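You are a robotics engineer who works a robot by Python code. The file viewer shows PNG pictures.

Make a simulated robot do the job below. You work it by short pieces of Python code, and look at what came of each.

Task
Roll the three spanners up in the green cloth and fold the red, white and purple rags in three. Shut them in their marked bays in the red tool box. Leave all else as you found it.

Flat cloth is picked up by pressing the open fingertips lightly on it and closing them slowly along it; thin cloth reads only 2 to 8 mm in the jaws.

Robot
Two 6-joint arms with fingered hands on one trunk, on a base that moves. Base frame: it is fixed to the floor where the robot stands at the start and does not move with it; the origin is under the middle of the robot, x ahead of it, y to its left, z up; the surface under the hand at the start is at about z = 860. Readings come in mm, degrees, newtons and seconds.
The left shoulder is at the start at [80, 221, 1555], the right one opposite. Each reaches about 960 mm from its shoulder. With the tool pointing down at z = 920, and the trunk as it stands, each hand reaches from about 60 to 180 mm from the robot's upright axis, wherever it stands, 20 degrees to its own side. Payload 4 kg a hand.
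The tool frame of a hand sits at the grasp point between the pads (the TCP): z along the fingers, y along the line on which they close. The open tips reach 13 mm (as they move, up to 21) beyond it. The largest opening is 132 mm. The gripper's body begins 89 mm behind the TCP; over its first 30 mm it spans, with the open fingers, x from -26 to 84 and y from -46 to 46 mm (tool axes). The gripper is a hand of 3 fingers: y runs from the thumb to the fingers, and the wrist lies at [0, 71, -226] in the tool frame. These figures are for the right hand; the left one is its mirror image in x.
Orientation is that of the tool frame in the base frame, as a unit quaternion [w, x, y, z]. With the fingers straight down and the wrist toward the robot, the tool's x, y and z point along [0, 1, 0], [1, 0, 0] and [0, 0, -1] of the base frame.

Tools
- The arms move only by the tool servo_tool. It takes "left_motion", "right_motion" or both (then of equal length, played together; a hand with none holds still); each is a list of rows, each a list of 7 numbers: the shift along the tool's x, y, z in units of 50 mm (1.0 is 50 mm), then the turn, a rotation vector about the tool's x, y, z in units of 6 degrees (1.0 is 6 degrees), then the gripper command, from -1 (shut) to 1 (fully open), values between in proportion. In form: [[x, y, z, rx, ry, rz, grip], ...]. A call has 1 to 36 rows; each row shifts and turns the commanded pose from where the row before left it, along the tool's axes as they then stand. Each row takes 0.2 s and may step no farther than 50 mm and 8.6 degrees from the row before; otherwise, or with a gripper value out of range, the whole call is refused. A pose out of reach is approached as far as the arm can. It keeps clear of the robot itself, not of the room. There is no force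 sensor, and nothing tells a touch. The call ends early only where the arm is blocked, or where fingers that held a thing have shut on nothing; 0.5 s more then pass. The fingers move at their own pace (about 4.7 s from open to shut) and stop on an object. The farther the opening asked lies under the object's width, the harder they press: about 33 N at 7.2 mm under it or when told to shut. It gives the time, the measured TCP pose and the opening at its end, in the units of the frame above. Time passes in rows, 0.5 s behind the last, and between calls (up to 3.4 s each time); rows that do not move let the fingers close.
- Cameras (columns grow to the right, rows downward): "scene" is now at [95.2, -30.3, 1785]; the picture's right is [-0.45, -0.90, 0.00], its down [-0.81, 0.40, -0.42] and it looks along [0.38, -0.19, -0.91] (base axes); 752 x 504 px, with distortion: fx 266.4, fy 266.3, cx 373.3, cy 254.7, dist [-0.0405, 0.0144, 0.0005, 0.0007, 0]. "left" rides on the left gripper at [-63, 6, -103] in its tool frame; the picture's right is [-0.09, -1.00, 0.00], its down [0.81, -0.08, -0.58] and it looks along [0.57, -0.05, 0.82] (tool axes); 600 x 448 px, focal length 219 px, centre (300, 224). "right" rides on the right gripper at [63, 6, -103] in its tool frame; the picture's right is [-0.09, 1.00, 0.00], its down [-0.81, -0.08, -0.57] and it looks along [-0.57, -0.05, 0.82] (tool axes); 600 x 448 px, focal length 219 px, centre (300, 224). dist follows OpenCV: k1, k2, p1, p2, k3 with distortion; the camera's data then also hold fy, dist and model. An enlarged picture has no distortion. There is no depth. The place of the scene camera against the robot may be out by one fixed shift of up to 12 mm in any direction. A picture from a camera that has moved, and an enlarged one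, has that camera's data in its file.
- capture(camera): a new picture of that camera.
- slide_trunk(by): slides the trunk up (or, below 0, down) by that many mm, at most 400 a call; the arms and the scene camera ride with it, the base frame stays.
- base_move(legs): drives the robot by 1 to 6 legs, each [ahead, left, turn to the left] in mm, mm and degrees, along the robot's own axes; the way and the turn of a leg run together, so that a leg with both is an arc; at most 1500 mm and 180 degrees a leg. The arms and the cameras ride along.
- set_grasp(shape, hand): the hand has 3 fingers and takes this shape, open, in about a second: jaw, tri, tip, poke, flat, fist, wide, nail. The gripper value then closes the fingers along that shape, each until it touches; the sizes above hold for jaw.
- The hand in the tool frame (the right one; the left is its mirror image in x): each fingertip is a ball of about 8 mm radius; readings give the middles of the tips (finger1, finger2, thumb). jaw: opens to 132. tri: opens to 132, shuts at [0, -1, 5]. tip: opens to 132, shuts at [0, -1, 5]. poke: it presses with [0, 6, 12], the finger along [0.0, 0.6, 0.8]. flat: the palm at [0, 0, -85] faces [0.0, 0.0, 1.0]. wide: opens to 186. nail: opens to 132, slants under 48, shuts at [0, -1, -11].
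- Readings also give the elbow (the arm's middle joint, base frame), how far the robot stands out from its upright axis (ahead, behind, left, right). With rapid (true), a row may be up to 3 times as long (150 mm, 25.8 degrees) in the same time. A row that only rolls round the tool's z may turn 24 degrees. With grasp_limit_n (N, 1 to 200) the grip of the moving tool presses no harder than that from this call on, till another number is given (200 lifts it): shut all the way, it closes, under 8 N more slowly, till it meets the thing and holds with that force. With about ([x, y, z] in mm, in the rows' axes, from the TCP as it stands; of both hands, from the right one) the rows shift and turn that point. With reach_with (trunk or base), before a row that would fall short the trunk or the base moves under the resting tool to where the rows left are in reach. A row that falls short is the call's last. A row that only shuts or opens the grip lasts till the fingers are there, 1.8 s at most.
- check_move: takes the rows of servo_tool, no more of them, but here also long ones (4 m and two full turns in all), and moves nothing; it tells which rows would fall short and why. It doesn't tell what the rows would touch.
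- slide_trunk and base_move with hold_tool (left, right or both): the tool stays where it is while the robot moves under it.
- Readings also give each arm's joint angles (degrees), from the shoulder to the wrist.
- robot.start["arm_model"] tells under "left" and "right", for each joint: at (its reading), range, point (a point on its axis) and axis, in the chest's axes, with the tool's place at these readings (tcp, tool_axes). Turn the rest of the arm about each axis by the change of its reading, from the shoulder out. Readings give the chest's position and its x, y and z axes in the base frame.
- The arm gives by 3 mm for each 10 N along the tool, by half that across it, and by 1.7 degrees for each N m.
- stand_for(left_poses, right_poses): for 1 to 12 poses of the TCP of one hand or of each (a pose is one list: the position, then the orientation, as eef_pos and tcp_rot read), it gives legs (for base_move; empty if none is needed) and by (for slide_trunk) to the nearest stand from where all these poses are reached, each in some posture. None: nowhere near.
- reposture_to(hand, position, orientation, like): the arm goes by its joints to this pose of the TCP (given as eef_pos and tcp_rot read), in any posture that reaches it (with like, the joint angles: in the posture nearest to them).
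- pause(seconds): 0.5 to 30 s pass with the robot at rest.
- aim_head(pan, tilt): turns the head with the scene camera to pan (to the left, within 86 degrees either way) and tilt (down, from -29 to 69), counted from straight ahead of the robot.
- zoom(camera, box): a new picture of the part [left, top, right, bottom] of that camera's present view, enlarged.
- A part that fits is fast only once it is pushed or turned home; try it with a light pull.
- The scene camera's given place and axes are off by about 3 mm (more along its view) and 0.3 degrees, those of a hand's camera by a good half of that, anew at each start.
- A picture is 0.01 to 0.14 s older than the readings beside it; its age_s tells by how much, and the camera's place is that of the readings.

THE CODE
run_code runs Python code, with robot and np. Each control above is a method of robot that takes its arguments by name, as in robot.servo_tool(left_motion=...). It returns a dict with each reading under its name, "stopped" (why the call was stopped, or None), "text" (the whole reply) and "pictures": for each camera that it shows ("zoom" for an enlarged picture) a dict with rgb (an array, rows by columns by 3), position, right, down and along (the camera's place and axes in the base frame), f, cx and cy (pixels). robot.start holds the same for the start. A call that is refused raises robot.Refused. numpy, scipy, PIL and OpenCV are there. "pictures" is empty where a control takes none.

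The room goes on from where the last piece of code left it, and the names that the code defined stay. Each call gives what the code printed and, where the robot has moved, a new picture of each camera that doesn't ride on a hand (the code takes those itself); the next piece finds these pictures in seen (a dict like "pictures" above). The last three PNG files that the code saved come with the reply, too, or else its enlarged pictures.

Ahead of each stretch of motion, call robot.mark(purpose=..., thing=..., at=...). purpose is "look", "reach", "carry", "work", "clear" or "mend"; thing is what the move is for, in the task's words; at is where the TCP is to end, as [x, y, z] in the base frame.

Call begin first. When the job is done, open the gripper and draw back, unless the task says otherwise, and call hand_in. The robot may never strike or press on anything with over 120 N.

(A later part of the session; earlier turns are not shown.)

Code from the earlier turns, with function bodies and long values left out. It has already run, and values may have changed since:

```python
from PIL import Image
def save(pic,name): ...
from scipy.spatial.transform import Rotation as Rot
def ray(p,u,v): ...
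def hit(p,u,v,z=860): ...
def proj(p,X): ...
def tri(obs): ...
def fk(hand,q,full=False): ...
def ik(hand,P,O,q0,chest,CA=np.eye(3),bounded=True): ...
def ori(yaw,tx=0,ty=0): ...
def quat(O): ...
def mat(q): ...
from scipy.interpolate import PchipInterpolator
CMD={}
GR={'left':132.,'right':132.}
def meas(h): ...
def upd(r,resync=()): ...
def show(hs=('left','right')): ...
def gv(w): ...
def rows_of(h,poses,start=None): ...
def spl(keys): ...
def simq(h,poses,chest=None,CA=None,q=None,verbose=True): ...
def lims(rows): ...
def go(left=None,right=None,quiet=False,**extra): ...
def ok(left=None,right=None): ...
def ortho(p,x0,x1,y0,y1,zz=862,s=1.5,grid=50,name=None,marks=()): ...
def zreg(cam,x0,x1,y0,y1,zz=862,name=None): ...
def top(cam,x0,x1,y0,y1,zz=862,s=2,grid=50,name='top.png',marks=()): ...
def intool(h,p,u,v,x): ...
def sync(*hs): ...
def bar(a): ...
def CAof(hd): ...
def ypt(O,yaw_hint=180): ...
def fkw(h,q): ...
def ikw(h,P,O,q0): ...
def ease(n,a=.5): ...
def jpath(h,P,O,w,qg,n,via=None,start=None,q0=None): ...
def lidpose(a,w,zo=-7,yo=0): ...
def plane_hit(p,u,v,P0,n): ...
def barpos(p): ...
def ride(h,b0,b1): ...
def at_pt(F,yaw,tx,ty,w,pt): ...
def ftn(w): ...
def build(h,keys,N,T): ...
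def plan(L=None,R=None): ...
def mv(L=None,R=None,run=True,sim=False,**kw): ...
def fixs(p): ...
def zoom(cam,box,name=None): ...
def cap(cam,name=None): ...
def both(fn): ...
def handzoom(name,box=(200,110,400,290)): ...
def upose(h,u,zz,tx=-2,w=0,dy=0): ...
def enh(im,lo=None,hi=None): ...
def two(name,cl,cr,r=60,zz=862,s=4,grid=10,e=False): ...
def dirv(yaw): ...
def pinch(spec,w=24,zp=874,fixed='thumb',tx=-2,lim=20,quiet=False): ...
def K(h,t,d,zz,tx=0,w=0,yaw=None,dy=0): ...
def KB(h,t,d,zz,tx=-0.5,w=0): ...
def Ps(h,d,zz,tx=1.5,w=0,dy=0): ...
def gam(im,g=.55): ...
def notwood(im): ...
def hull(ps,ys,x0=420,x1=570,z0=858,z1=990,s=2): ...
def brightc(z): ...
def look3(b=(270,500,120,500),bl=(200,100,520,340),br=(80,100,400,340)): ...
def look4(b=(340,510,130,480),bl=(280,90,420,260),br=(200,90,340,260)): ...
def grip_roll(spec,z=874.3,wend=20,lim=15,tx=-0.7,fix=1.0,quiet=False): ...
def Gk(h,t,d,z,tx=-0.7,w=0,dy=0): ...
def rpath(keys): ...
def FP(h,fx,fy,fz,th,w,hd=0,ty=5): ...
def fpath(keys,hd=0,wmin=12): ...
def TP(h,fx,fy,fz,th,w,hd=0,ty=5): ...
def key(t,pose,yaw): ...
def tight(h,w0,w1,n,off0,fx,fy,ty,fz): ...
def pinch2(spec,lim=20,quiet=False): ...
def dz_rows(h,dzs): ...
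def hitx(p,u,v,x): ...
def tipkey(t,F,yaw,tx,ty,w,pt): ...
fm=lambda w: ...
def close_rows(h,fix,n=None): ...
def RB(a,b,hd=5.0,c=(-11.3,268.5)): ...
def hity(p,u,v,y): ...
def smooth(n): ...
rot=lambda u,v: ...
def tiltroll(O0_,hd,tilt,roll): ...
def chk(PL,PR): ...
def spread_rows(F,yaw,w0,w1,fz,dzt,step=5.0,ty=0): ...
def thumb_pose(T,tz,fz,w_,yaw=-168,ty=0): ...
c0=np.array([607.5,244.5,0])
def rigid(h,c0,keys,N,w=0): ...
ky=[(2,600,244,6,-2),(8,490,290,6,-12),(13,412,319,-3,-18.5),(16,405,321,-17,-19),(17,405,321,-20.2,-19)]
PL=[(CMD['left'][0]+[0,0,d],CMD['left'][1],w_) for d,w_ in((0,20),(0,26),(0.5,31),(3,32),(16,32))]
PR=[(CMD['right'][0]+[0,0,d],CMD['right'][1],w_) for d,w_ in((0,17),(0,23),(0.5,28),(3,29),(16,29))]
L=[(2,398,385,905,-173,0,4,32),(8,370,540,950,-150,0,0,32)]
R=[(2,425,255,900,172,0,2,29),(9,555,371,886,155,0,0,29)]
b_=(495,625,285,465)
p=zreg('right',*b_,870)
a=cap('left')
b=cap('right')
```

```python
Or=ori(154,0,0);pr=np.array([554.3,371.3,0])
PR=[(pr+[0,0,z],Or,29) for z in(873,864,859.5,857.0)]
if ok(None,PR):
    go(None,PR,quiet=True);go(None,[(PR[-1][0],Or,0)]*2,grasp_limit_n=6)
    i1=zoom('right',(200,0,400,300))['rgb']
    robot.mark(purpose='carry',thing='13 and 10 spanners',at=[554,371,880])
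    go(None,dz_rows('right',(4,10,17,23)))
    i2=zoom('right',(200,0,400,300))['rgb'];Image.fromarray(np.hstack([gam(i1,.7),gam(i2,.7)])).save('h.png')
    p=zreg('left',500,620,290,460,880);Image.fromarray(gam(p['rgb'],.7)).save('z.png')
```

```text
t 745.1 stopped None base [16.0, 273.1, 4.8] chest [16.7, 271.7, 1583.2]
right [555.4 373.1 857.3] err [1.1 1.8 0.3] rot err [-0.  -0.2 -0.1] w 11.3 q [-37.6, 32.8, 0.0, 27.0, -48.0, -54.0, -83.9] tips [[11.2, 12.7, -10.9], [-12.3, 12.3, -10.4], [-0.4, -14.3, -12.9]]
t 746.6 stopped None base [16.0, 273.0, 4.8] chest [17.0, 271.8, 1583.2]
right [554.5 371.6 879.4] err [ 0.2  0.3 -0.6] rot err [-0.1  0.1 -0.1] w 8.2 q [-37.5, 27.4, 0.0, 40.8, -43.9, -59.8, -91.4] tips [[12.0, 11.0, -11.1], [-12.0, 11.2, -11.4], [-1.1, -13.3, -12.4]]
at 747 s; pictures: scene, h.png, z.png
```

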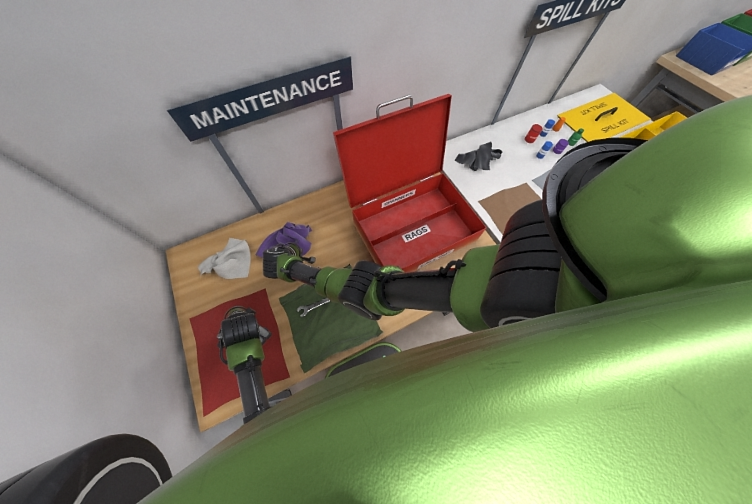

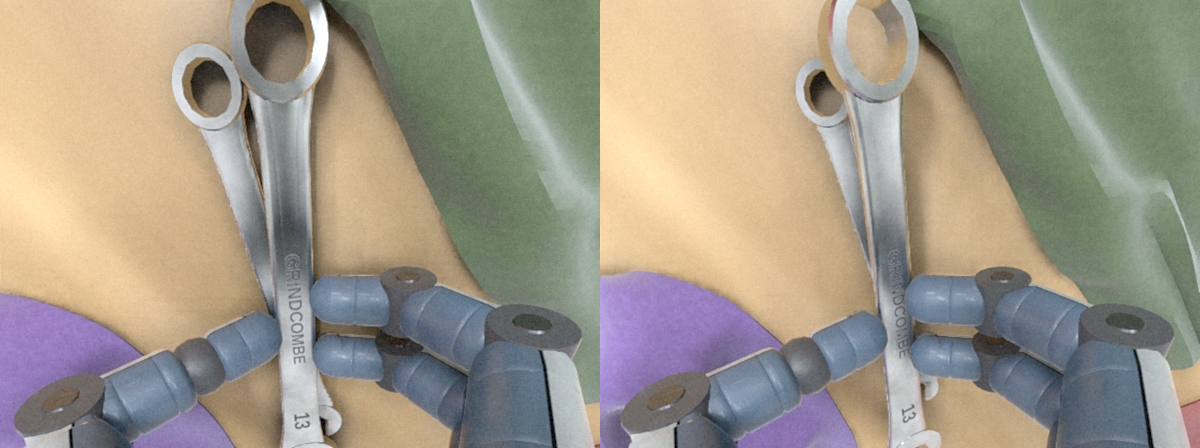

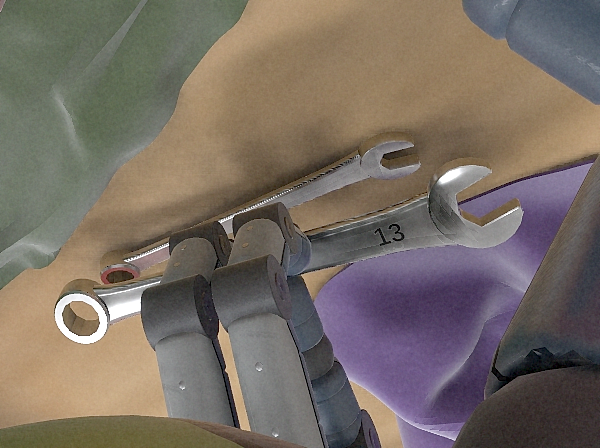

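```python
robot.mark(purpose='carry',thing='13 spanner',at=[432,294,869])
R=[(2,550,368,886,156,0,0,0),(8,465,315,886,178,0,0,0),(12,433,295,876,185,0,0,0)]
if mv(None,R,run=False,sim=True): mv(None,R)
b_=(370,490,195,435);p=zreg('right',*b_,880);i1=gam(ortho(p,*b_,881,4.5,10),.7);p=zreg('left',*b_,866);i2=gam(ortho(p,*b_,868,4.5,10),.7)
Image.fromarray(np.vstack([i1,i2])).save('o.png')
```

```text
right max err 0.0 max dq 7 qmin [ -37.5   -3.7    0.    42.3  -43.2  -60.  -128.1] qmax [-37.1  26.9   0.   82.2 -31.  -49.3 -93.1]
ok 12
t 749.4 stopped None base [16.0, 273.0, 4.8] chest [16.0, 270.9, 1583.2]
right [433.9 295.5 876.1] err [0.9 0.5 0.1] rot err [ 0.  -0.2 -0.3] w 8.2 q [-38.1, -3.9, 0.0, 82.6, -31.7, -49.7, -127.1] tips [[12.0, 11.0, -11.1], [-12.0, 11.2, -11.4], [-1.1, -13.3, -12.4]]
at 749 s; pictures: scene, o.png
```

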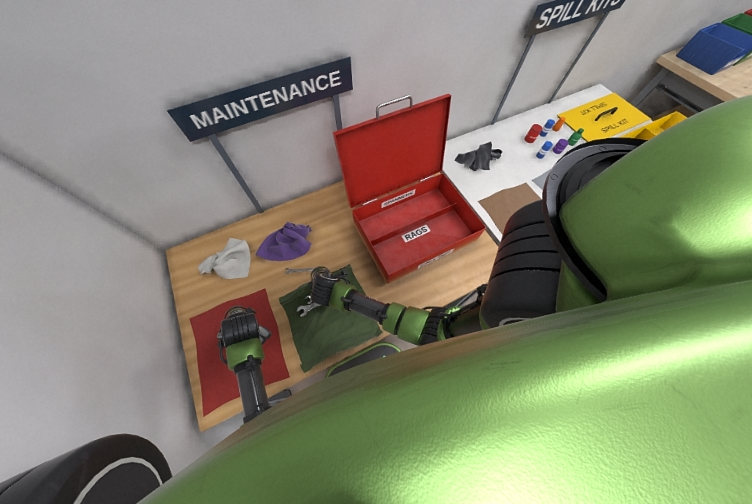

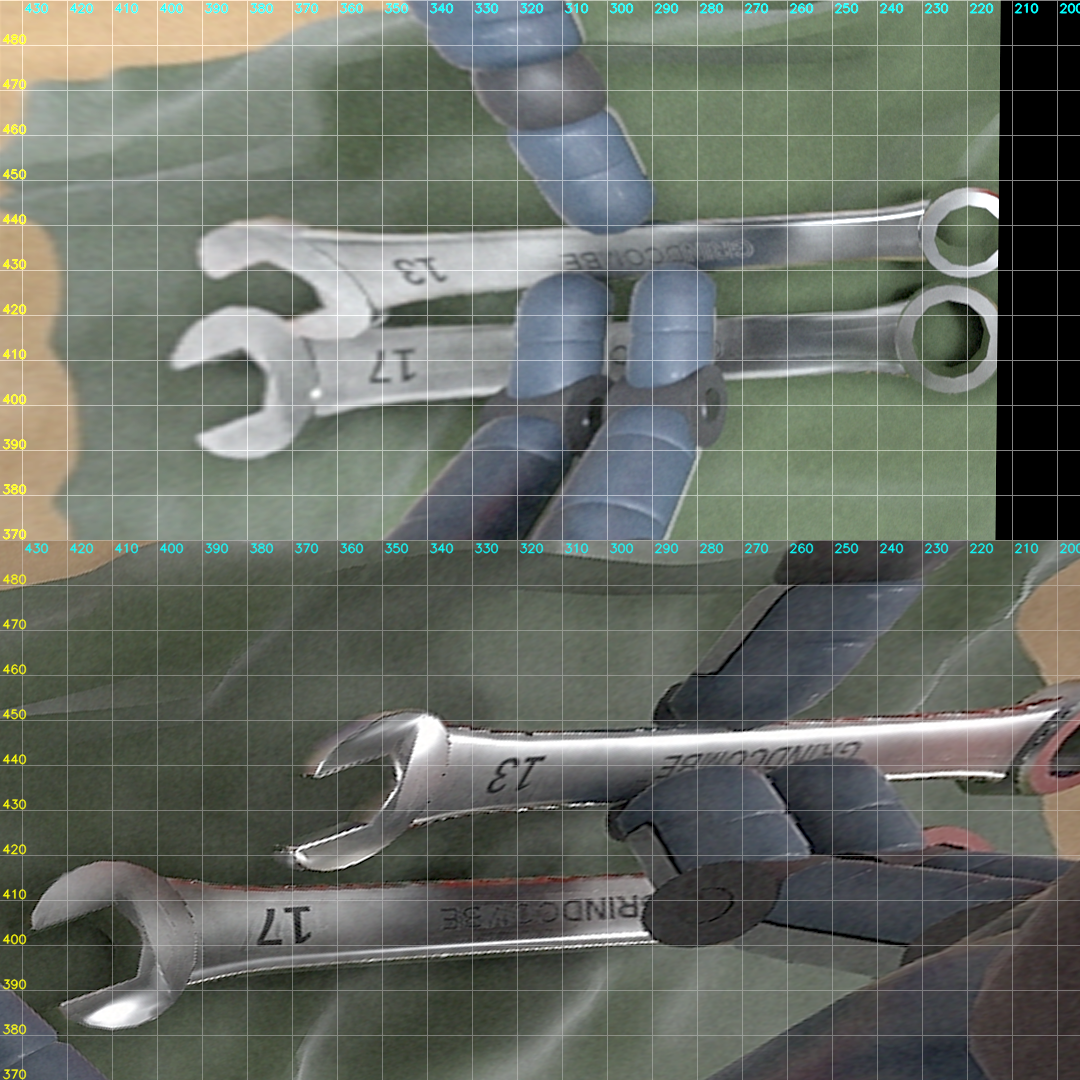

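```python
R=[(2,433.5,298,869,185,0,0,0),(3,433.5,298,868,185,0,0,0),(5,433.5,298,868,185,0,0,16),(7,433.5,298,868.5,185,0,0,25)]
mv(None,R,quiet=True,grasp_limit_n=200)
robot.mark(purpose='reach',thing='10 spanner',at=[554,362,880])
R=[(2,436,300,895,183,0,0,25),(8,554,362,882,163,0,0,22)]
mv(None,R)
b_=(510,610,285,445);p=zreg('right',*b_,865);i1=gam(ortho(p,*b_,865,6,10),.7);Image.fromarray(i1).save('o.png')
b_=(370,490,195,435);p=zreg('left',*b_,866);i2=gam(ortho(p,*b_,867,4.5,10),.7);Image.fromarray(i2).save('o2.png')
```

```text
t 753.9 stopped None base [16.1, 273.1, 4.8] chest [17.4, 272.1, 1583.2]
right [554.7 362.5 881.6] err [ 0.7  0.5 -0.4] rot err [-0.2  0.   0. ] w 21.6 q [-36.2, 23.1, 0.0, 48.3, -41.6, -55.6, -102.4] tips [[11.7, 19.0, -10.9], [-11.6, 19.0, -11.2], [0.0, -20.9, -11.3]]
at 754 s; pictures: scene, o.png, o2.png
```

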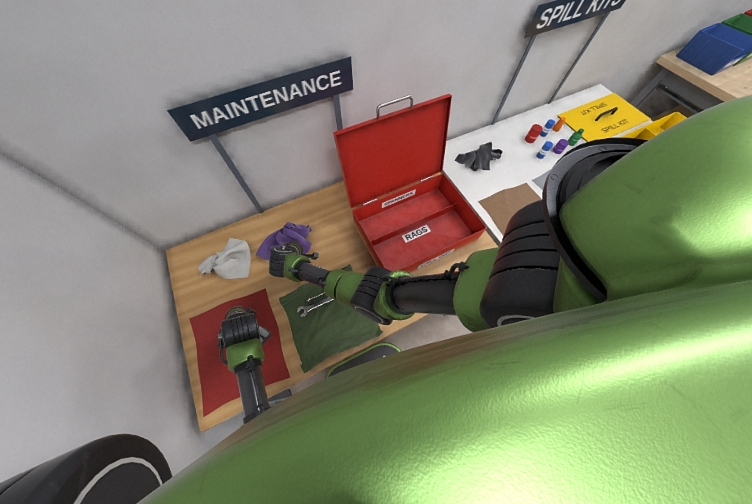

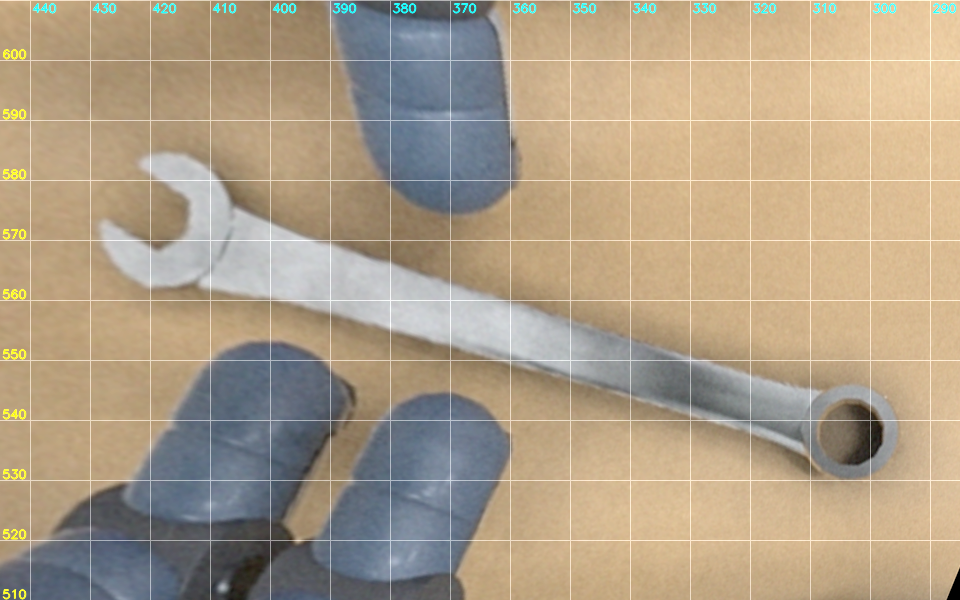

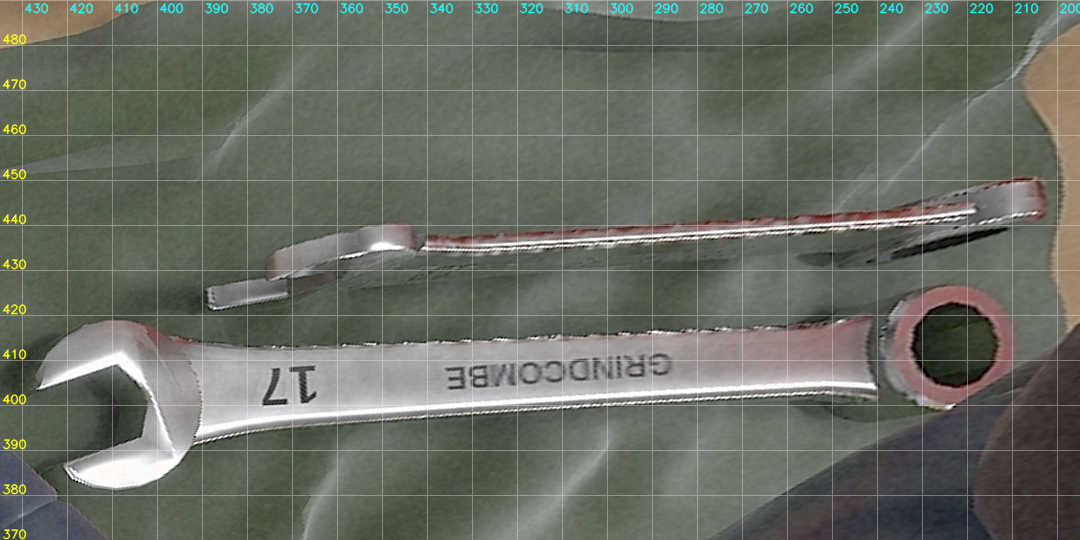

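```python
Or=ori(163.3,0,0);pr=np.array([555.2,361.6,0])
PR=[(pr+[0,0,z],Or,21) for z in(871,863,859,856.8)]
if ok(None,PR):
    go(None,PR,quiet=True);go(None,[(PR[-1][0],Or,0)]*2,grasp_limit_n=5)
    i1=zoom('right',(200,0,400,300))['rgb']
    robot.mark(purpose='carry',thing='10 spanner',at=[436,305,873])
    go(None,dz_rows('right',(4,10,17,23)))
    i2=zoom('right',(200,0,400,300))['rgb'];Image.fromarray(np.hstack([gam(i1,.7),gam(i2,.7)])).save('h.png')
    p=zreg('left',500,620,290,460,880);Image.fromarray(gam(p['rgb'],.7)).save('z.png')
```

```text
t 756.7 stopped None base [16.0, 273.1, 4.8] chest [16.2, 271.6, 1583.3]
right [556.4 362.6 858.4] err [1.2 1.  1.6] rot err [-0.2 -0.1 -0.3] w 3.2 q [-36.1, 26.9, 0.0, 37.6, -45.3, -50.4, -96.4] tips [[12.1, 10.9, -11.3], [-11.8, 9.9, -10.1], [0.2, -8.9, -12.9]]
t 758.0 stopped None base [16.0, 273.0, 4.8] chest [17.1, 271.6, 1583.2]
right [555.7 362.2 879.1] err [ 0.5  0.6 -0.7] rot err [-0.3 -0.  -0.3] w 2.3 q [-36.1, 23.6, 0.0, 47.0, -42.0, -55.0, -101.8] tips [[12.1, 10.9, -11.3], [-11.8, 9.9, -10.1], [0.2, -8.9, -12.9]]
at 758 s; pictures: scene, h.png, z.png
```

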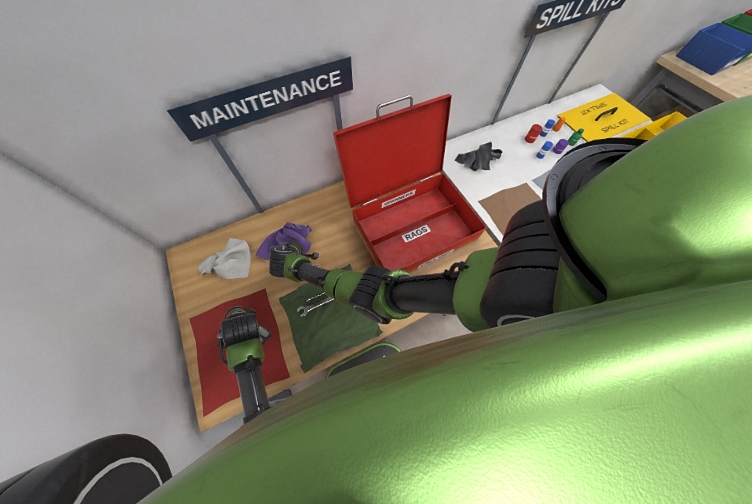

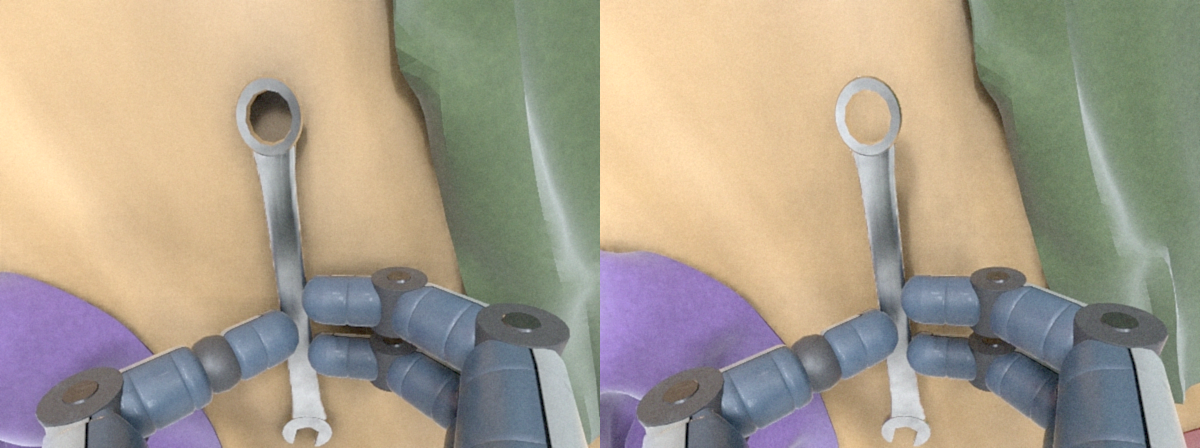

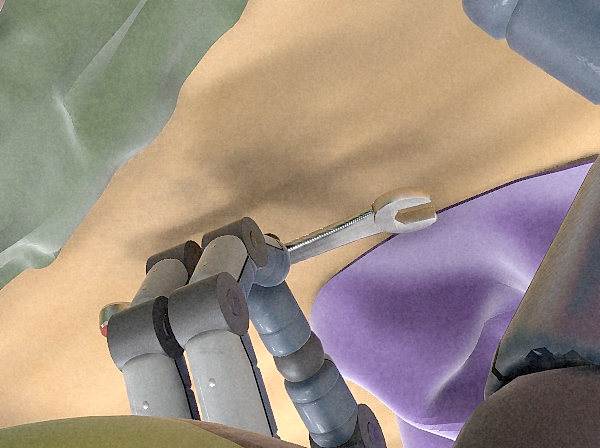

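```python
R=[(2,550,358,882,165,0,0,0),(7,488,305,881,183,0,0,0),(9,468,301,873.5,184,0,0,0),(14,432,299,872.5,184,0,0,0)]
if mv(None,R,run=False,sim=True): mv(None,R)
b_=(370,490,195,435);p=zreg('right',*b_,872);i1=gam(ortho(p,*b_,872,4.5,10),.7);p=zreg('left',*b_,866);i2=gam(ortho(p,*b_,868,4.5,10),.7)
Image.fromarray(np.vstack([i1,i2])).save('o.png')
```

```text
right max err 0.0 max dq 7 qmin [ -38.3   -3.1    0.    47.8  -41.3  -54.4 -130.4] qmax [ -33.4   23.2    0.    81.   -29.9  -47.6 -103.3]
ok 14
t 761.4 stopped None base [16.0, 273.0, 4.8] chest [16.1, 271.0, 1583.2]
right [432.3 299.6 871.8] err [ 0.3  0.6 -0.7] rot err [-0.2 -0.  -0.1] w 2.2 q [-38.9, -3.2, 0.0, 81.1, -32.7, -50.1, -124.9] tips [[12.1, 10.9, -11.3], [-11.8, 9.9, -10.1], [0.2, -8.9, -12.9]]
at 761 s; pictures: scene, o.png
```

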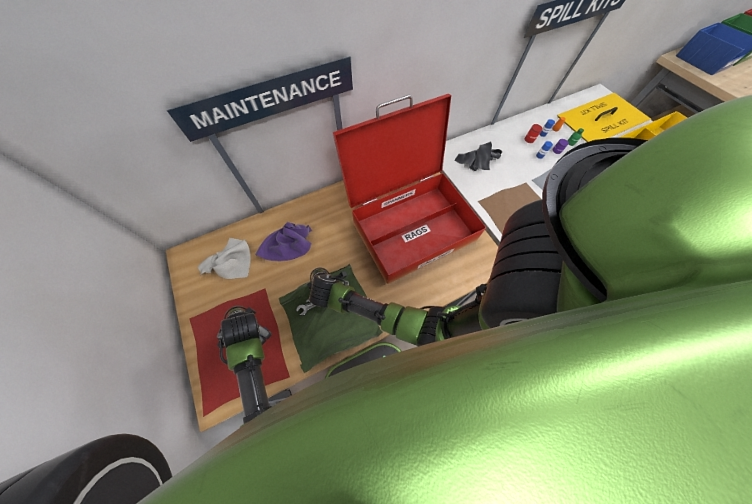

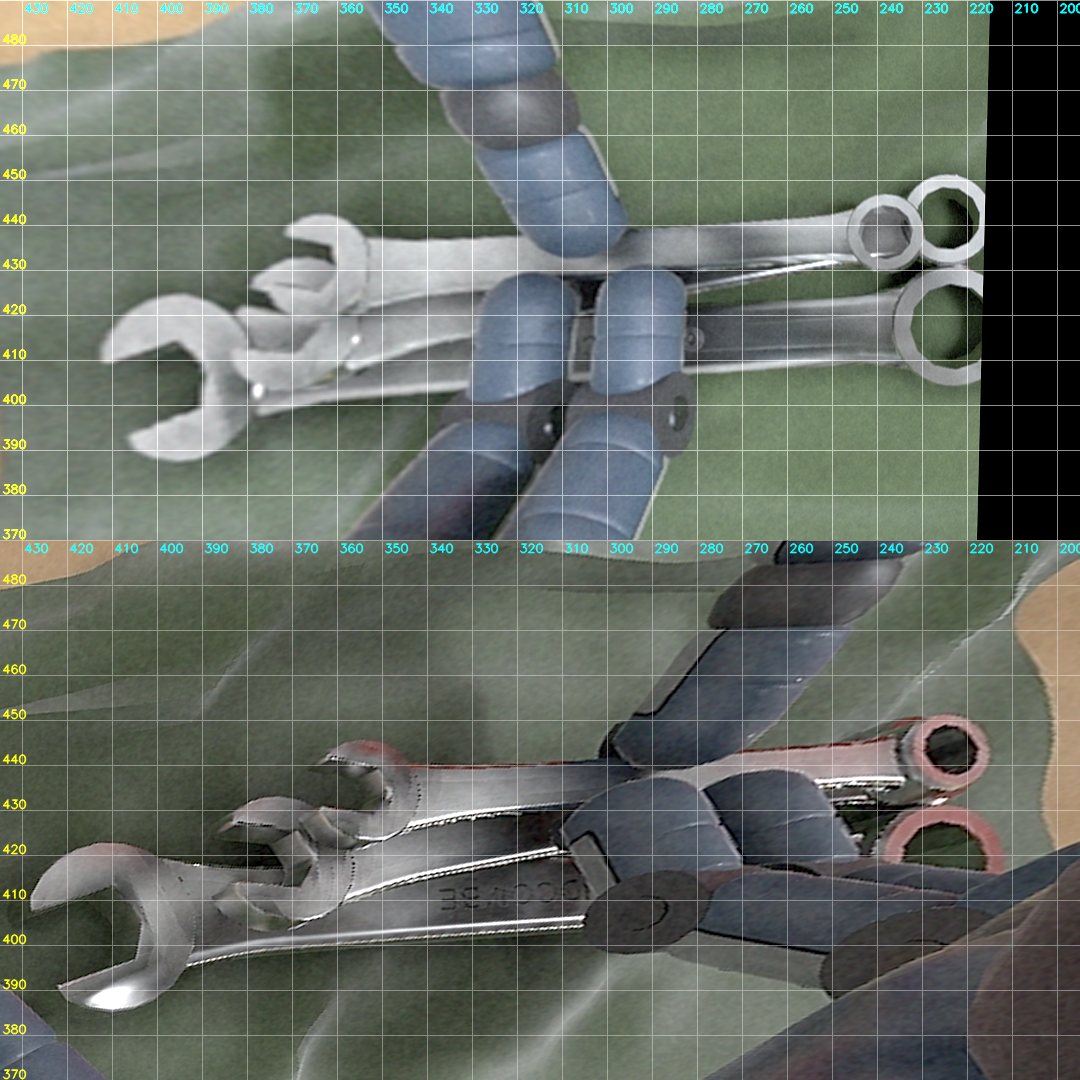

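```python
robot.mark(purpose='clear',thing='10 spanner',at=[445,280,915])
R=[(1,431,299,872.5,184,0,0,0),(3,431,299,872.5,184,0,0,12),(5,431,299,873,184,0,0,20),(7,438,295,898,184,0,0,20),(10,480,235,930,183,0,0,20)]
L=[(10,440,470,935,-172,0,0,32)]
mv(L,R,quiet=True,grasp_limit_n=200)
upd(robot.set_grasp(shape='jaw',hand='left'));upd(robot.set_grasp(shape='jaw',hand='right'));GR['left']=132;GR['right']=132
robot.mark(purpose='reach',thing='green cloth, far edge',at=[463,447,898])
L=[(19,463,447,898,-174,-3,0,24)];R=[(19,491,207,898,181,-3,0,24)]
if mv(L,R,run=False,sim=True): mv(L,R)
two('o.png',(445,430),(470,220),r=70,zz=863,s=4.2,grid=10)
p=zreg('scene',180,580,130,520,865);Image.fromarray(gam(ortho(p,180,580,130,520,864,2.4,25),.7)).save('top.png')
```

```text
left max err 0.0 max dq 1 qmin [ -14.7  -11.7    0.    88.3  -12.8  -49.9 -159.9] qmax [ -12.3   -5.5    0.    99.6  -12.7  -47.7 -158.7]
right max err 0.0 max dq 1 qmin [ -24.9   -4.9    0.    85.6  -21.3  -52.9 -148.4] qmax [ -19.8   -2.8    0.    92.4  -18.4  -49.8 -145.4]
ok 19
t 771.2 stopped None base [16.0, 273.0, 4.8] chest [17.0, 270.6, 1583.2]
left [463.3 446.8 898.2] err [ 0.3 -0.2  0.2] rot err [-0.1 -0.  -0.2] w 22.6 q [-14.7, -6.1, 0.0, 89.3, -12.5, -47.8, -158.9] tips [[-11.8, 19.3, 5.8], [11.5, 19.8, 5.2], [0.0, -21.5, 3.8]]
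right [490.8 207.  896.8] err [-0.2  0.  -1.2] rot err [-0.1  0.3 -0.1] w 24.4 q [-20.1, -3.3, 0.0, 86.2, -18.8, -50.1, -148.0] tips [[11.4, 20.7, 5.0], [-12.2, 20.5, 6.0], [0.2, -21.1, 4.1]]
at 771 s; pictures: scene, o.png, top.png
```

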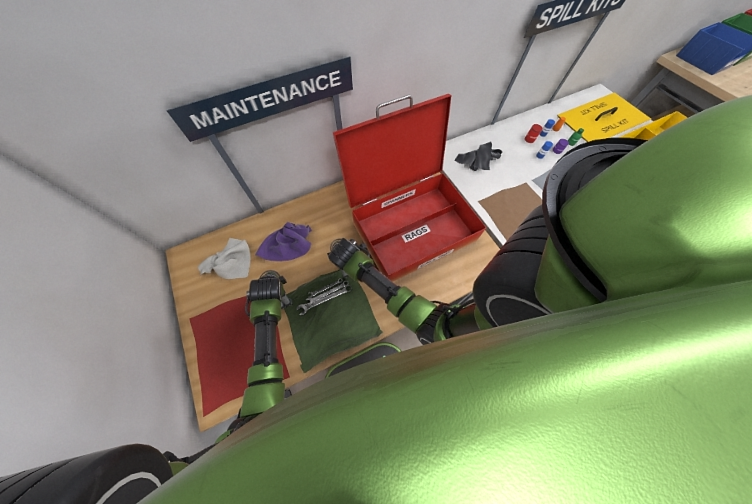

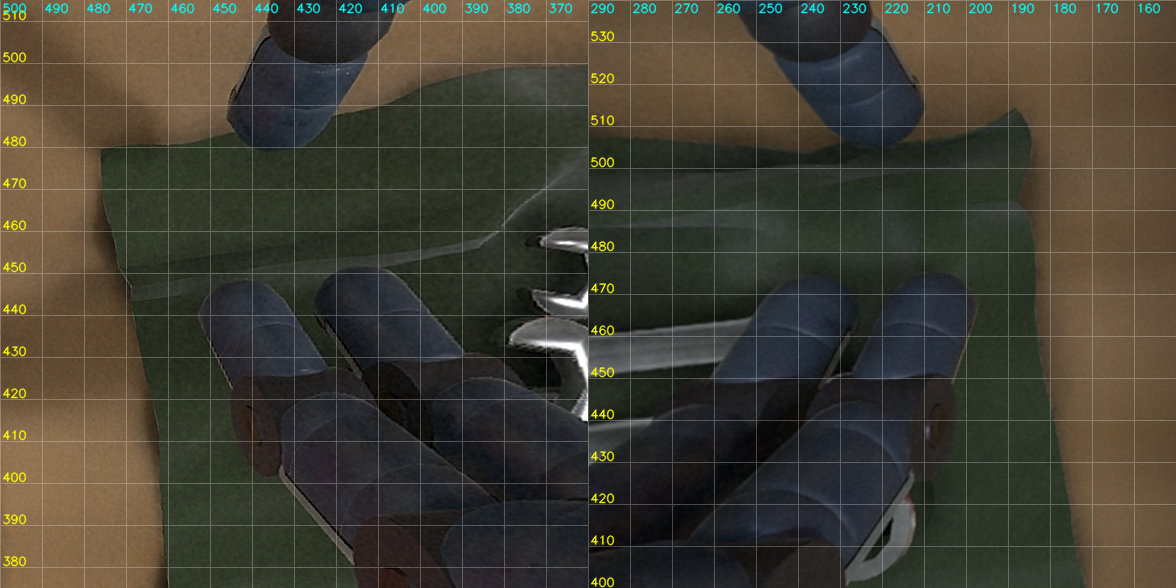

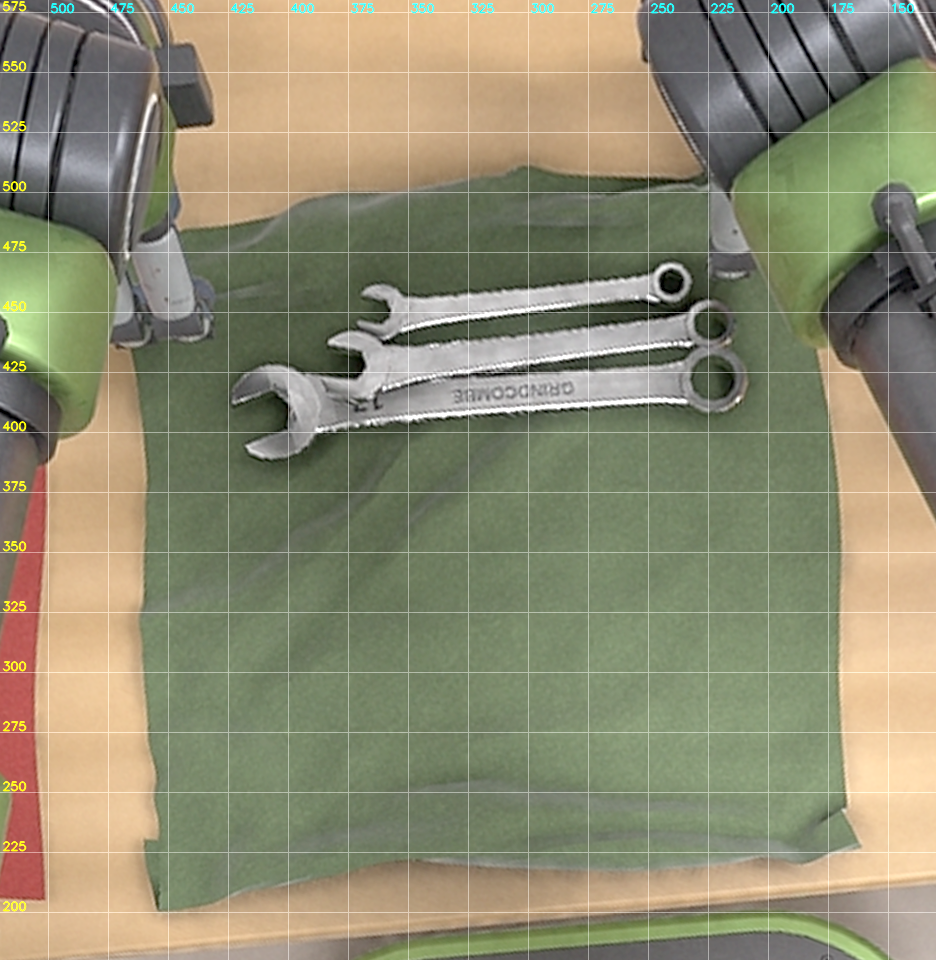

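```python
robot.mark(purpose='reach',thing='green cloth, far edge',at=[453,449,872])
r=pinch2({'left':dict(x=464,y=449,yaw=-174,tx=-2.5,w=25,z=872.0,fix=-1),'right':dict(x=492.5,y=206,yaw=181,tx=-2.5,w=25,z=872.6,fix=-1)},lim=20)
handzoom('h.png',(200,110,400,260))
```

```text
t 773.8 stopped None base [16.1, 273.0, 4.8] chest [16.4, 270.5, 1583.3]
left [453.1 447.5 872.6] err [ 0.5 -0.3  0.6] rot err [-0.4  0.1 -0.2] w 6.6 q [-14.8, -6.8, 0.0, 85.4, -13.6, -42.9, -157.3] tips [[-11.5, 5.8, 2.8], [11.9, 6.7, 3.4], [0.5, -4.6, 0.3]]
right [481.8 205.6 872.5] err [ 0.8 -0.2 -0.1] rot err [ 0.  -0.1 -0.1] w 7.0 q [-20.7, -4.0, 0.0, 82.5, -21.1, -45.5, -144.7] tips [[12.2, 7.2, 2.7], [-12.2, 7.6, 3.3], [-0.5, -3.8, -0.4]]
at 774 s; pictures: scene, h.png
```

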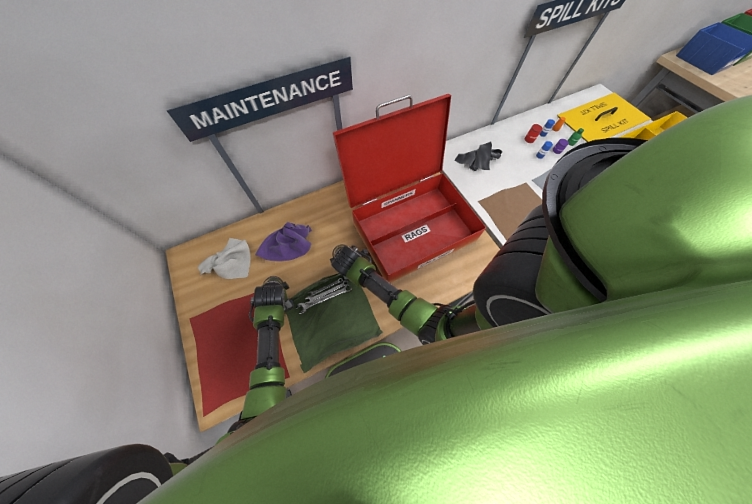

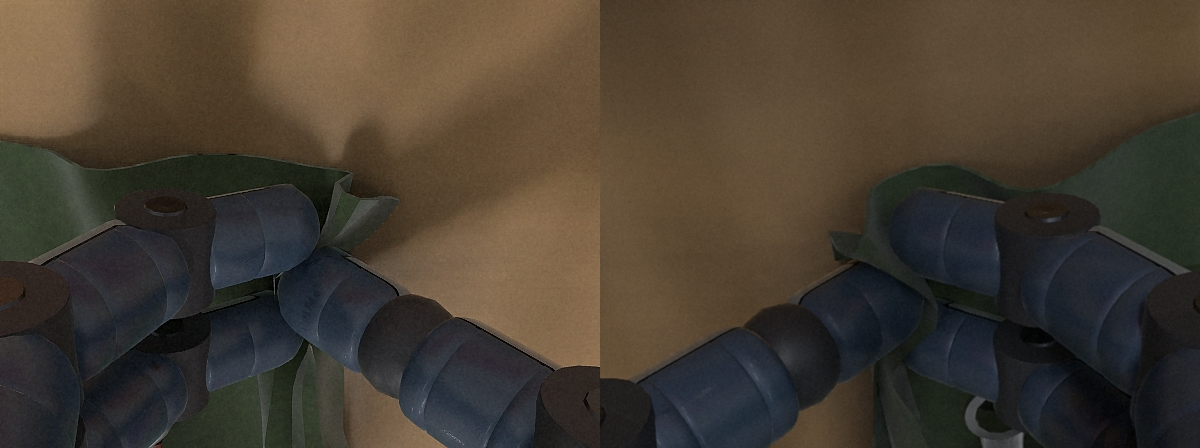

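```python
robot.mark(purpose='work',thing='green cloth, far edge over the spanners',at=[474,452,918])
L=[(1,455,448,878,-174,-3,0,0),(6,498,452.5,882,-174,-4,0,0),(9,492,454,903,-174,2,0,0),(12,474,453,918,-174,10,0,0)]
R=[(1,483,205.5,878,181,-3,0,0),(6,526,207,882,182,-4,0,0),(9,519,205,908,183,2,0,0),(12,495,204,926,184,10,0,0)]
if mv(L,R,run=False,sim=True): mv(L,R)
a=zoom('left',(130,120,430,345))['rgb'];b=zoom('right',(170,120,470,345))['rgb'];Image.fromarray(np.hstack([gam(a,.7),gam(b,.7)])).save('h.png')
p=zreg('scene',380,540,170,480,870);Image.fromarray(gam(p['rgb'],.7)).resize((1128,756),Image.BICUBIC).save('z.png')
```

```text
left max err 0.0 max dq 3 qmin [ -15.8  -11.3    0.    78.7  -22.1  -45.2 -160.7] qmax [ -12.8    1.     0.    93.9  -11.4  -36.1 -150.8]
right max err 0.0 max dq 4 qmin [ -21.7  -10.     0.    76.   -27.4  -46.9 -152.1] qmax [ -17.3    3.4    0.    94.2  -16.3  -39.9 -143.2]
ok 12
t 777.1 stopped None base [16.0, 273.0, 4.8] chest [16.1, 270.4, 1583.2]
left [475.  452.9 918. ] err [ 1.  -0.1  0. ] rot err [-0.2  0.2 -0.2] w 6.3 q [-15.6, -11.6, 0.0, 94.6, -21.2, -36.2, -151.7] tips [[-11.5, 5.8, 2.8], [11.9, 6.7, 3.4], [0.5, -4.6, 0.3]]
right [495.1 204.3 925.4] err [ 0.1  0.3 -0.6] rot err [-0.   0.1 -0.3] w 6.3 q [-22.2, -10.4, 0.0, 94.7, -28.1, -40.4, -142.2] tips [[12.3, 7.2, 3.5], [-12.2, 7.6, 3.3], [-0.5, -3.8, -0.4]]
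at 778 s; pictures: scene, h.png, z.png
```

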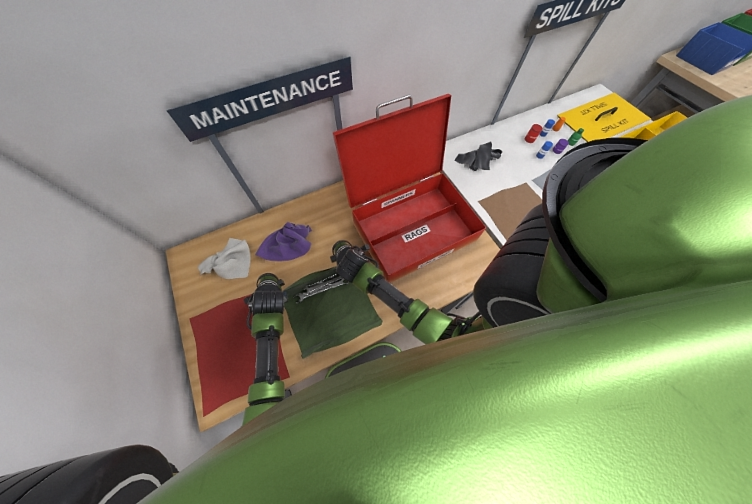

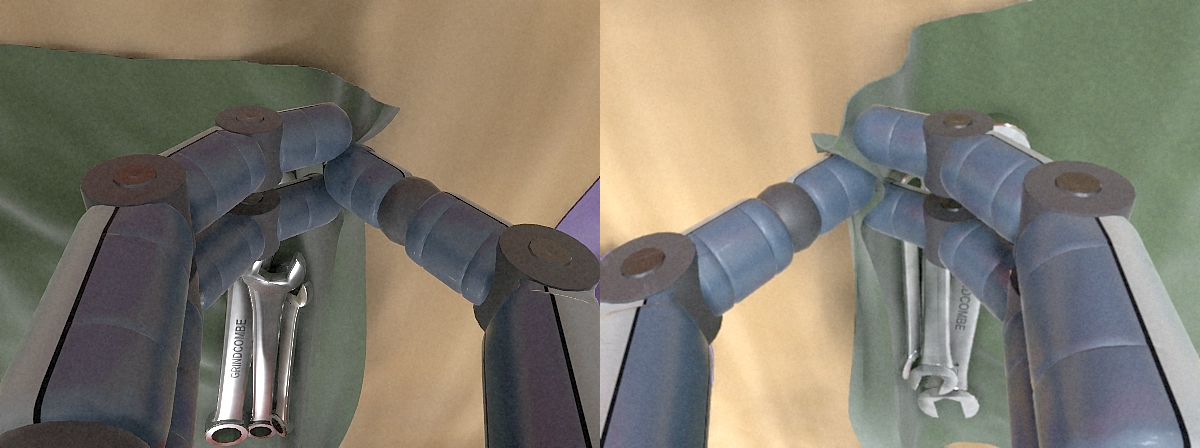

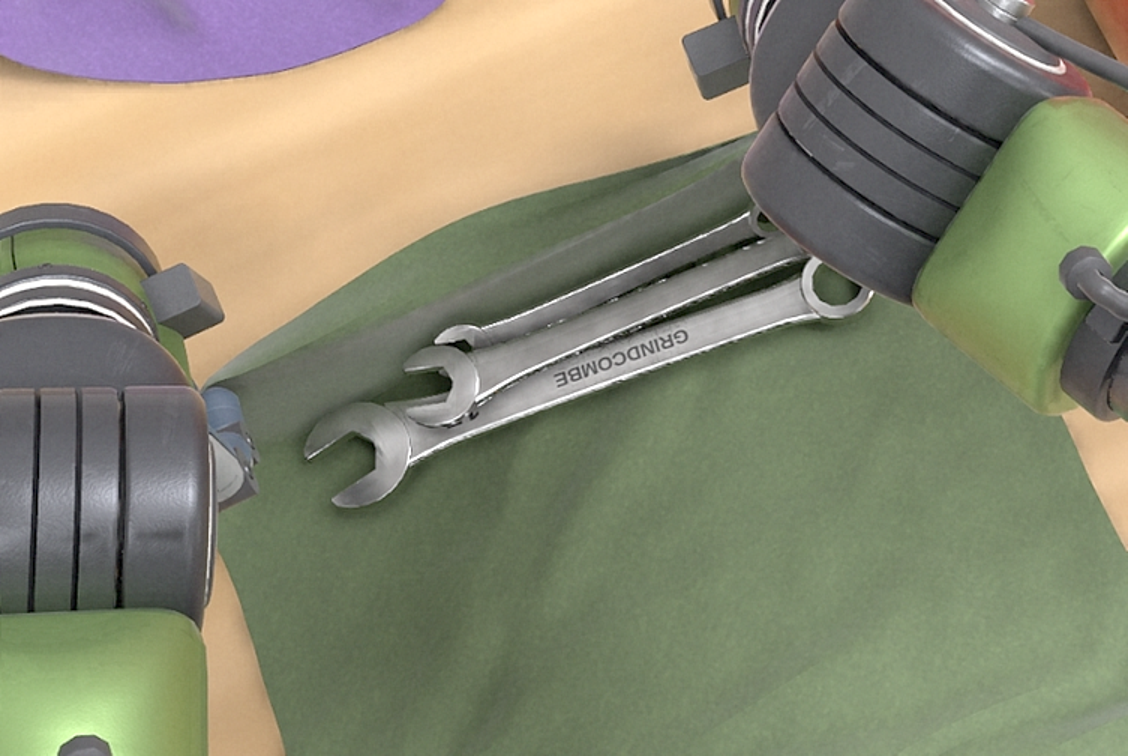

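```python
L=[(3,459,452.5,923,-174,20,0,0),(6,441,451,910,-174,30,0,0),(9,428,450,891,-174,35,0,0)]
R=[(3,479,203,932,184,20,0,0),(6,459,202,917,184,30,0,0),(9,443,201,893,184,35,0,0)]
if mv(L,R,run=False,sim=True): mv(L,R)
a=zoom('left',(130,120,430,345))['rgb'];b=zoom('right',(170,120,470,345))['rgb'];Image.fromarray(np.hstack([gam(a,.7),gam(b,.7)])).save('h.png')
p=zreg('scene',380,540,170,480,870);Image.fromarray(gam(p['rgb'],.7)).resize((1128,756),Image.BICUBIC).save('z.png')
Image.fromarray(gam(ortho(p,380,540,170,480,872,3.5,20),.7)).save('o.png')
```

```text
left max err 0.0 max dq 17 qmin [ -26.6  -22.3    0.    85.6 -108.5  -32.8 -146.3] qmax [-16.7 -13.5   0.   96.2 -26.7 -22.3 -61.4]
right max err 0.0 max dq 13 qmin [ -37.   -20.8    0.    85.   -99.   -37.4 -138.3] qmax [-23.  -12.2   0.   96.8 -32.4 -30.4 -67.2]
ok 9
t 780.4 stopped None base [16.0, 273.0, 4.8] chest [15.5, 270.4, 1583.3]
left [428.  449.2 891.8] err [ 0.  -0.8  0.8] rot err [-0.1  0.2 -0.1] w 6.0 q [-27.0, -22.7, 0.0, 86.3, -107.8, -28.4, -62.0] tips [[-11.5, 5.8, 2.8], [11.9, 6.7, 3.4], [0.5, -4.6, 0.3]]
right [443.  200.8 892.8] err [ 0.  -0.2 -0.2] rot err [ 0.1  0.1 -0.4] w 6.3 q [-37.8, -20.9, 0.0, 85.3, -98.3, -38.1, -67.6] tips [[12.3, 7.2, 3.5], [-12.2, 7.6, 3.3], [-0.5, -3.8, -0.4]]
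at 781 s; pictures: scene, h.png, z.png, o.png
```

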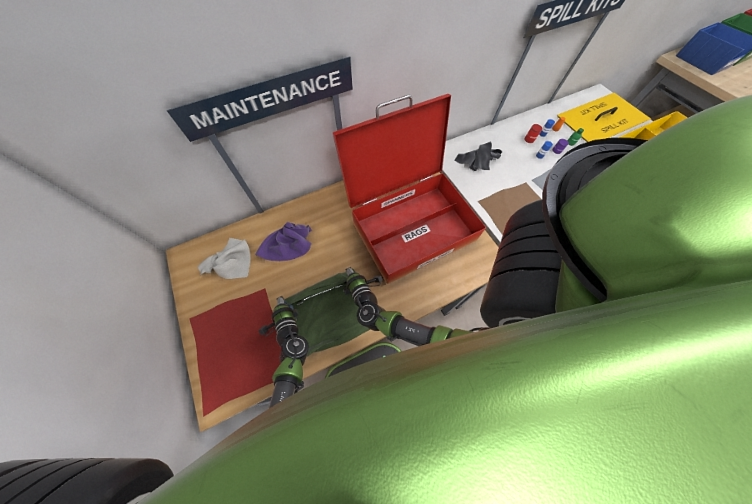

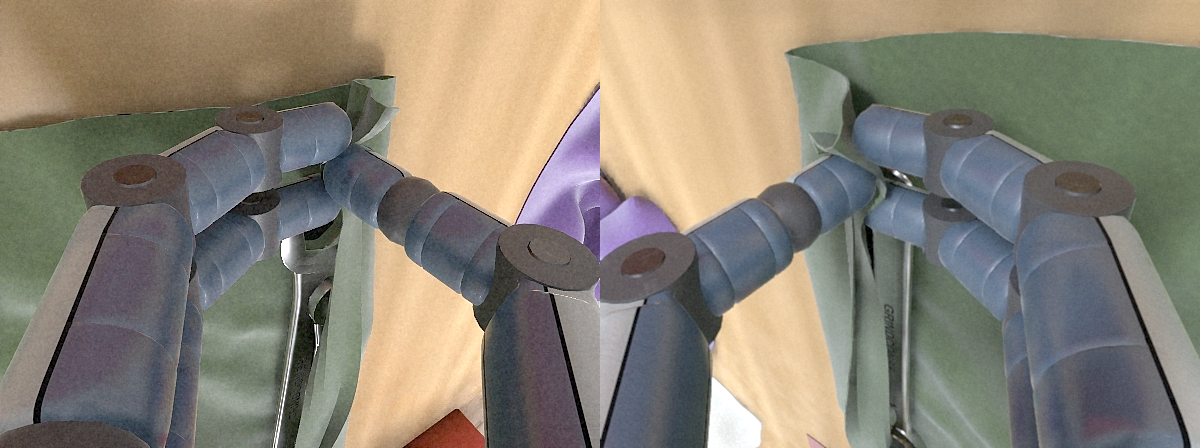

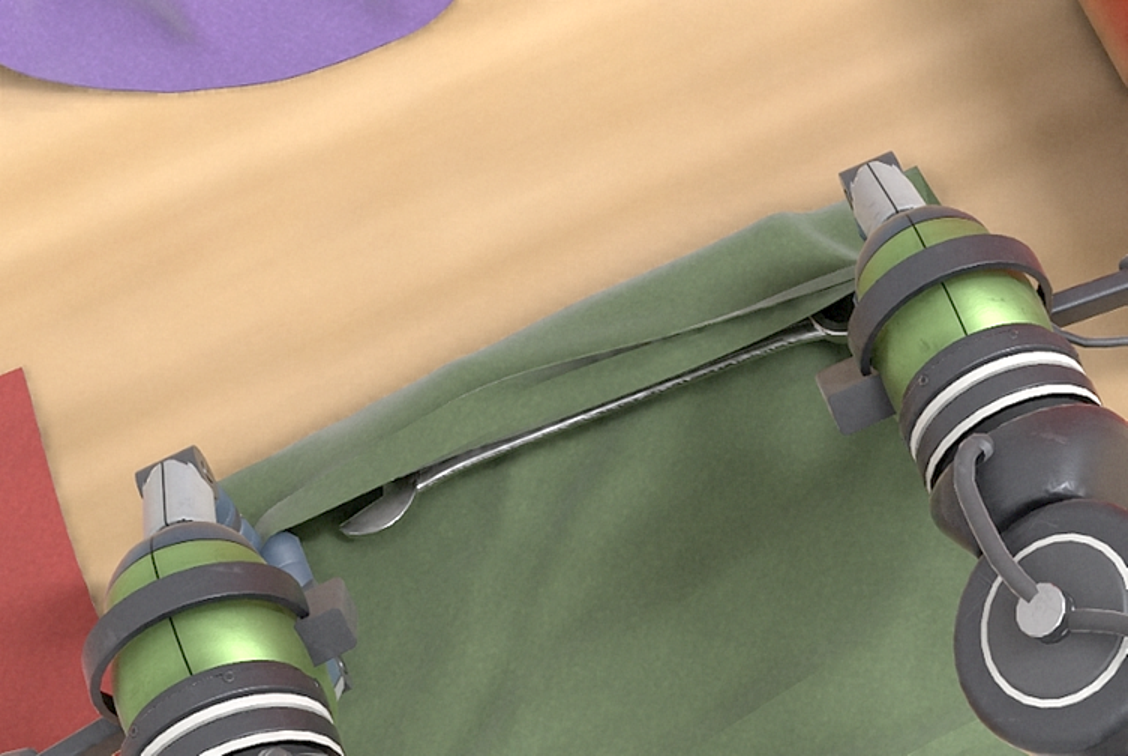

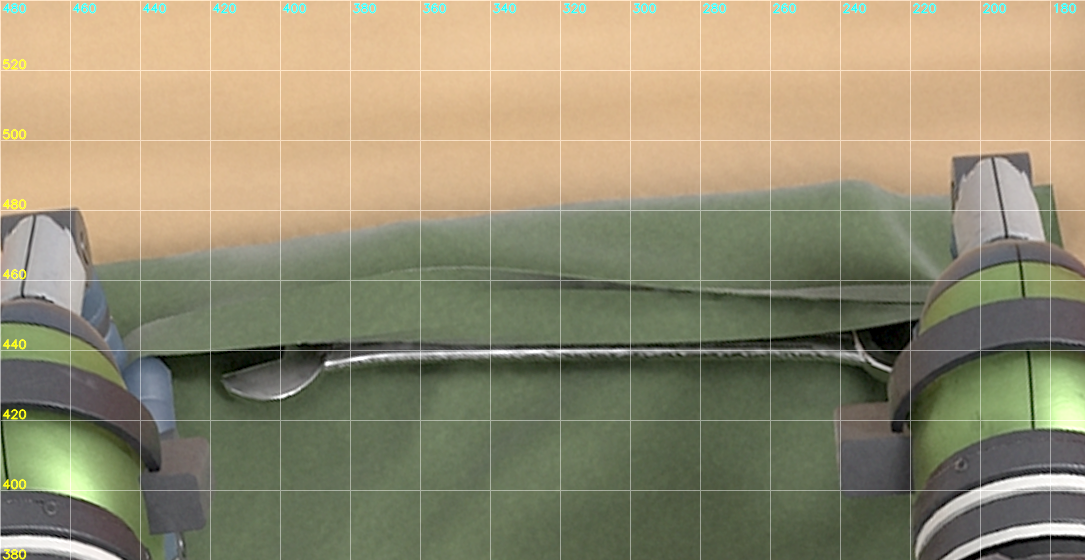

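```python
L=[(2,427,451,890,-174,31,0,11),(5,410,452,884,-174,17,0,18),(8,388,452,882,-174,8,0,20),(10,372,450,900,-175,4,0,24)]
R=[(2,442,199,891,184,31,0,11),(5,425,196,886,184,17,0,18),(8,403,195,884,184,8,0,20),(10,388,195,902,184,4,0,24)]
if mv(L,R,run=False,sim=True): mv(L,R,quiet=True)
robot.mark(purpose='reach',thing='green cloth, near edge',at=[270,432,900])
L=[(6,272,432,900,-178,-1,0,28)];R=[(6,280,190,900,181,-1,0,28)]
if mv(L,R,run=False,sim=True): mv(L,R)
p=zreg('scene',200,560,130,520,865);Image.fromarray(gam(ortho(p,200,560,130,520,866,2.6,25),.7)).save('top.png')
two('o.png',(260,440),(270,190),r=65,zz=862,s=4.5,grid=10,e=True)
a=cap('left');b=cap('right');Image.fromarray(np.hstack([gam(a['rgb'],.7),gam(b['rgb'],.7)])).save('h.png')
```

```text
left max err 0.0 max dq 20 qmin [ -25.9  -22.3    0.    86.4 -104.5  -38.8 -148.6] qmax [-19.4 -20.9   0.  101.3 -21.6 -22.8 -65.7]
right max err 0.0 max dq 14 qmin [ -36.   -20.8    0.    85.7  -96.1  -44.3 -134.5] qmax [-29.3 -19.7   0.  100.6 -30.1 -31.2 -70.3]
ok 10
left max err 0.0 max dq 3 qmin [ -31.9  -33.     0.   102.8  -26.2  -43.5 -147.5] qmax [ -20.8  -24.2    0.   108.6  -22.   -39.5 -137.1]
right max err 0.0 max dq 4 qmin [ -46.9  -30.5    0.   102.   -36.1  -55.8 -131.5] qmax [ -31.7  -22.6    0.   107.4  -31.3  -45.9 -113.9]
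ok 6
t 788.8 stopped None base [16.0, 273.0, 4.8] chest [14.6, 270.3, 1583.2]
left [271.4 432.3 900.8] err [-0.6  0.3  0.8] rot err [-0.1 -0.  -0.1] w 27.8 q [-32.1, -33.6, 0.0, 109.1, -26.2, -43.3, -136.9] tips [[-12.5, 21.6, 4.9], [11.7, 22.1, 6.1], [0.8, -22.9, 3.6]]
right [279.5 190.2 900.2] err [-0.5  0.2  0.2] rot err [ 0.2 -0.  -0.2] w 27.5 q [-47.9, -30.8, 0.0, 107.7, -36.6, -56.3, -112.6] tips [[12.1, 22.3, 4.1], [-11.2, 21.9, 4.9], [0.1, -23.1, 4.4]]
at 789 s; pictures: scene, top.png, o.png, h.png
```

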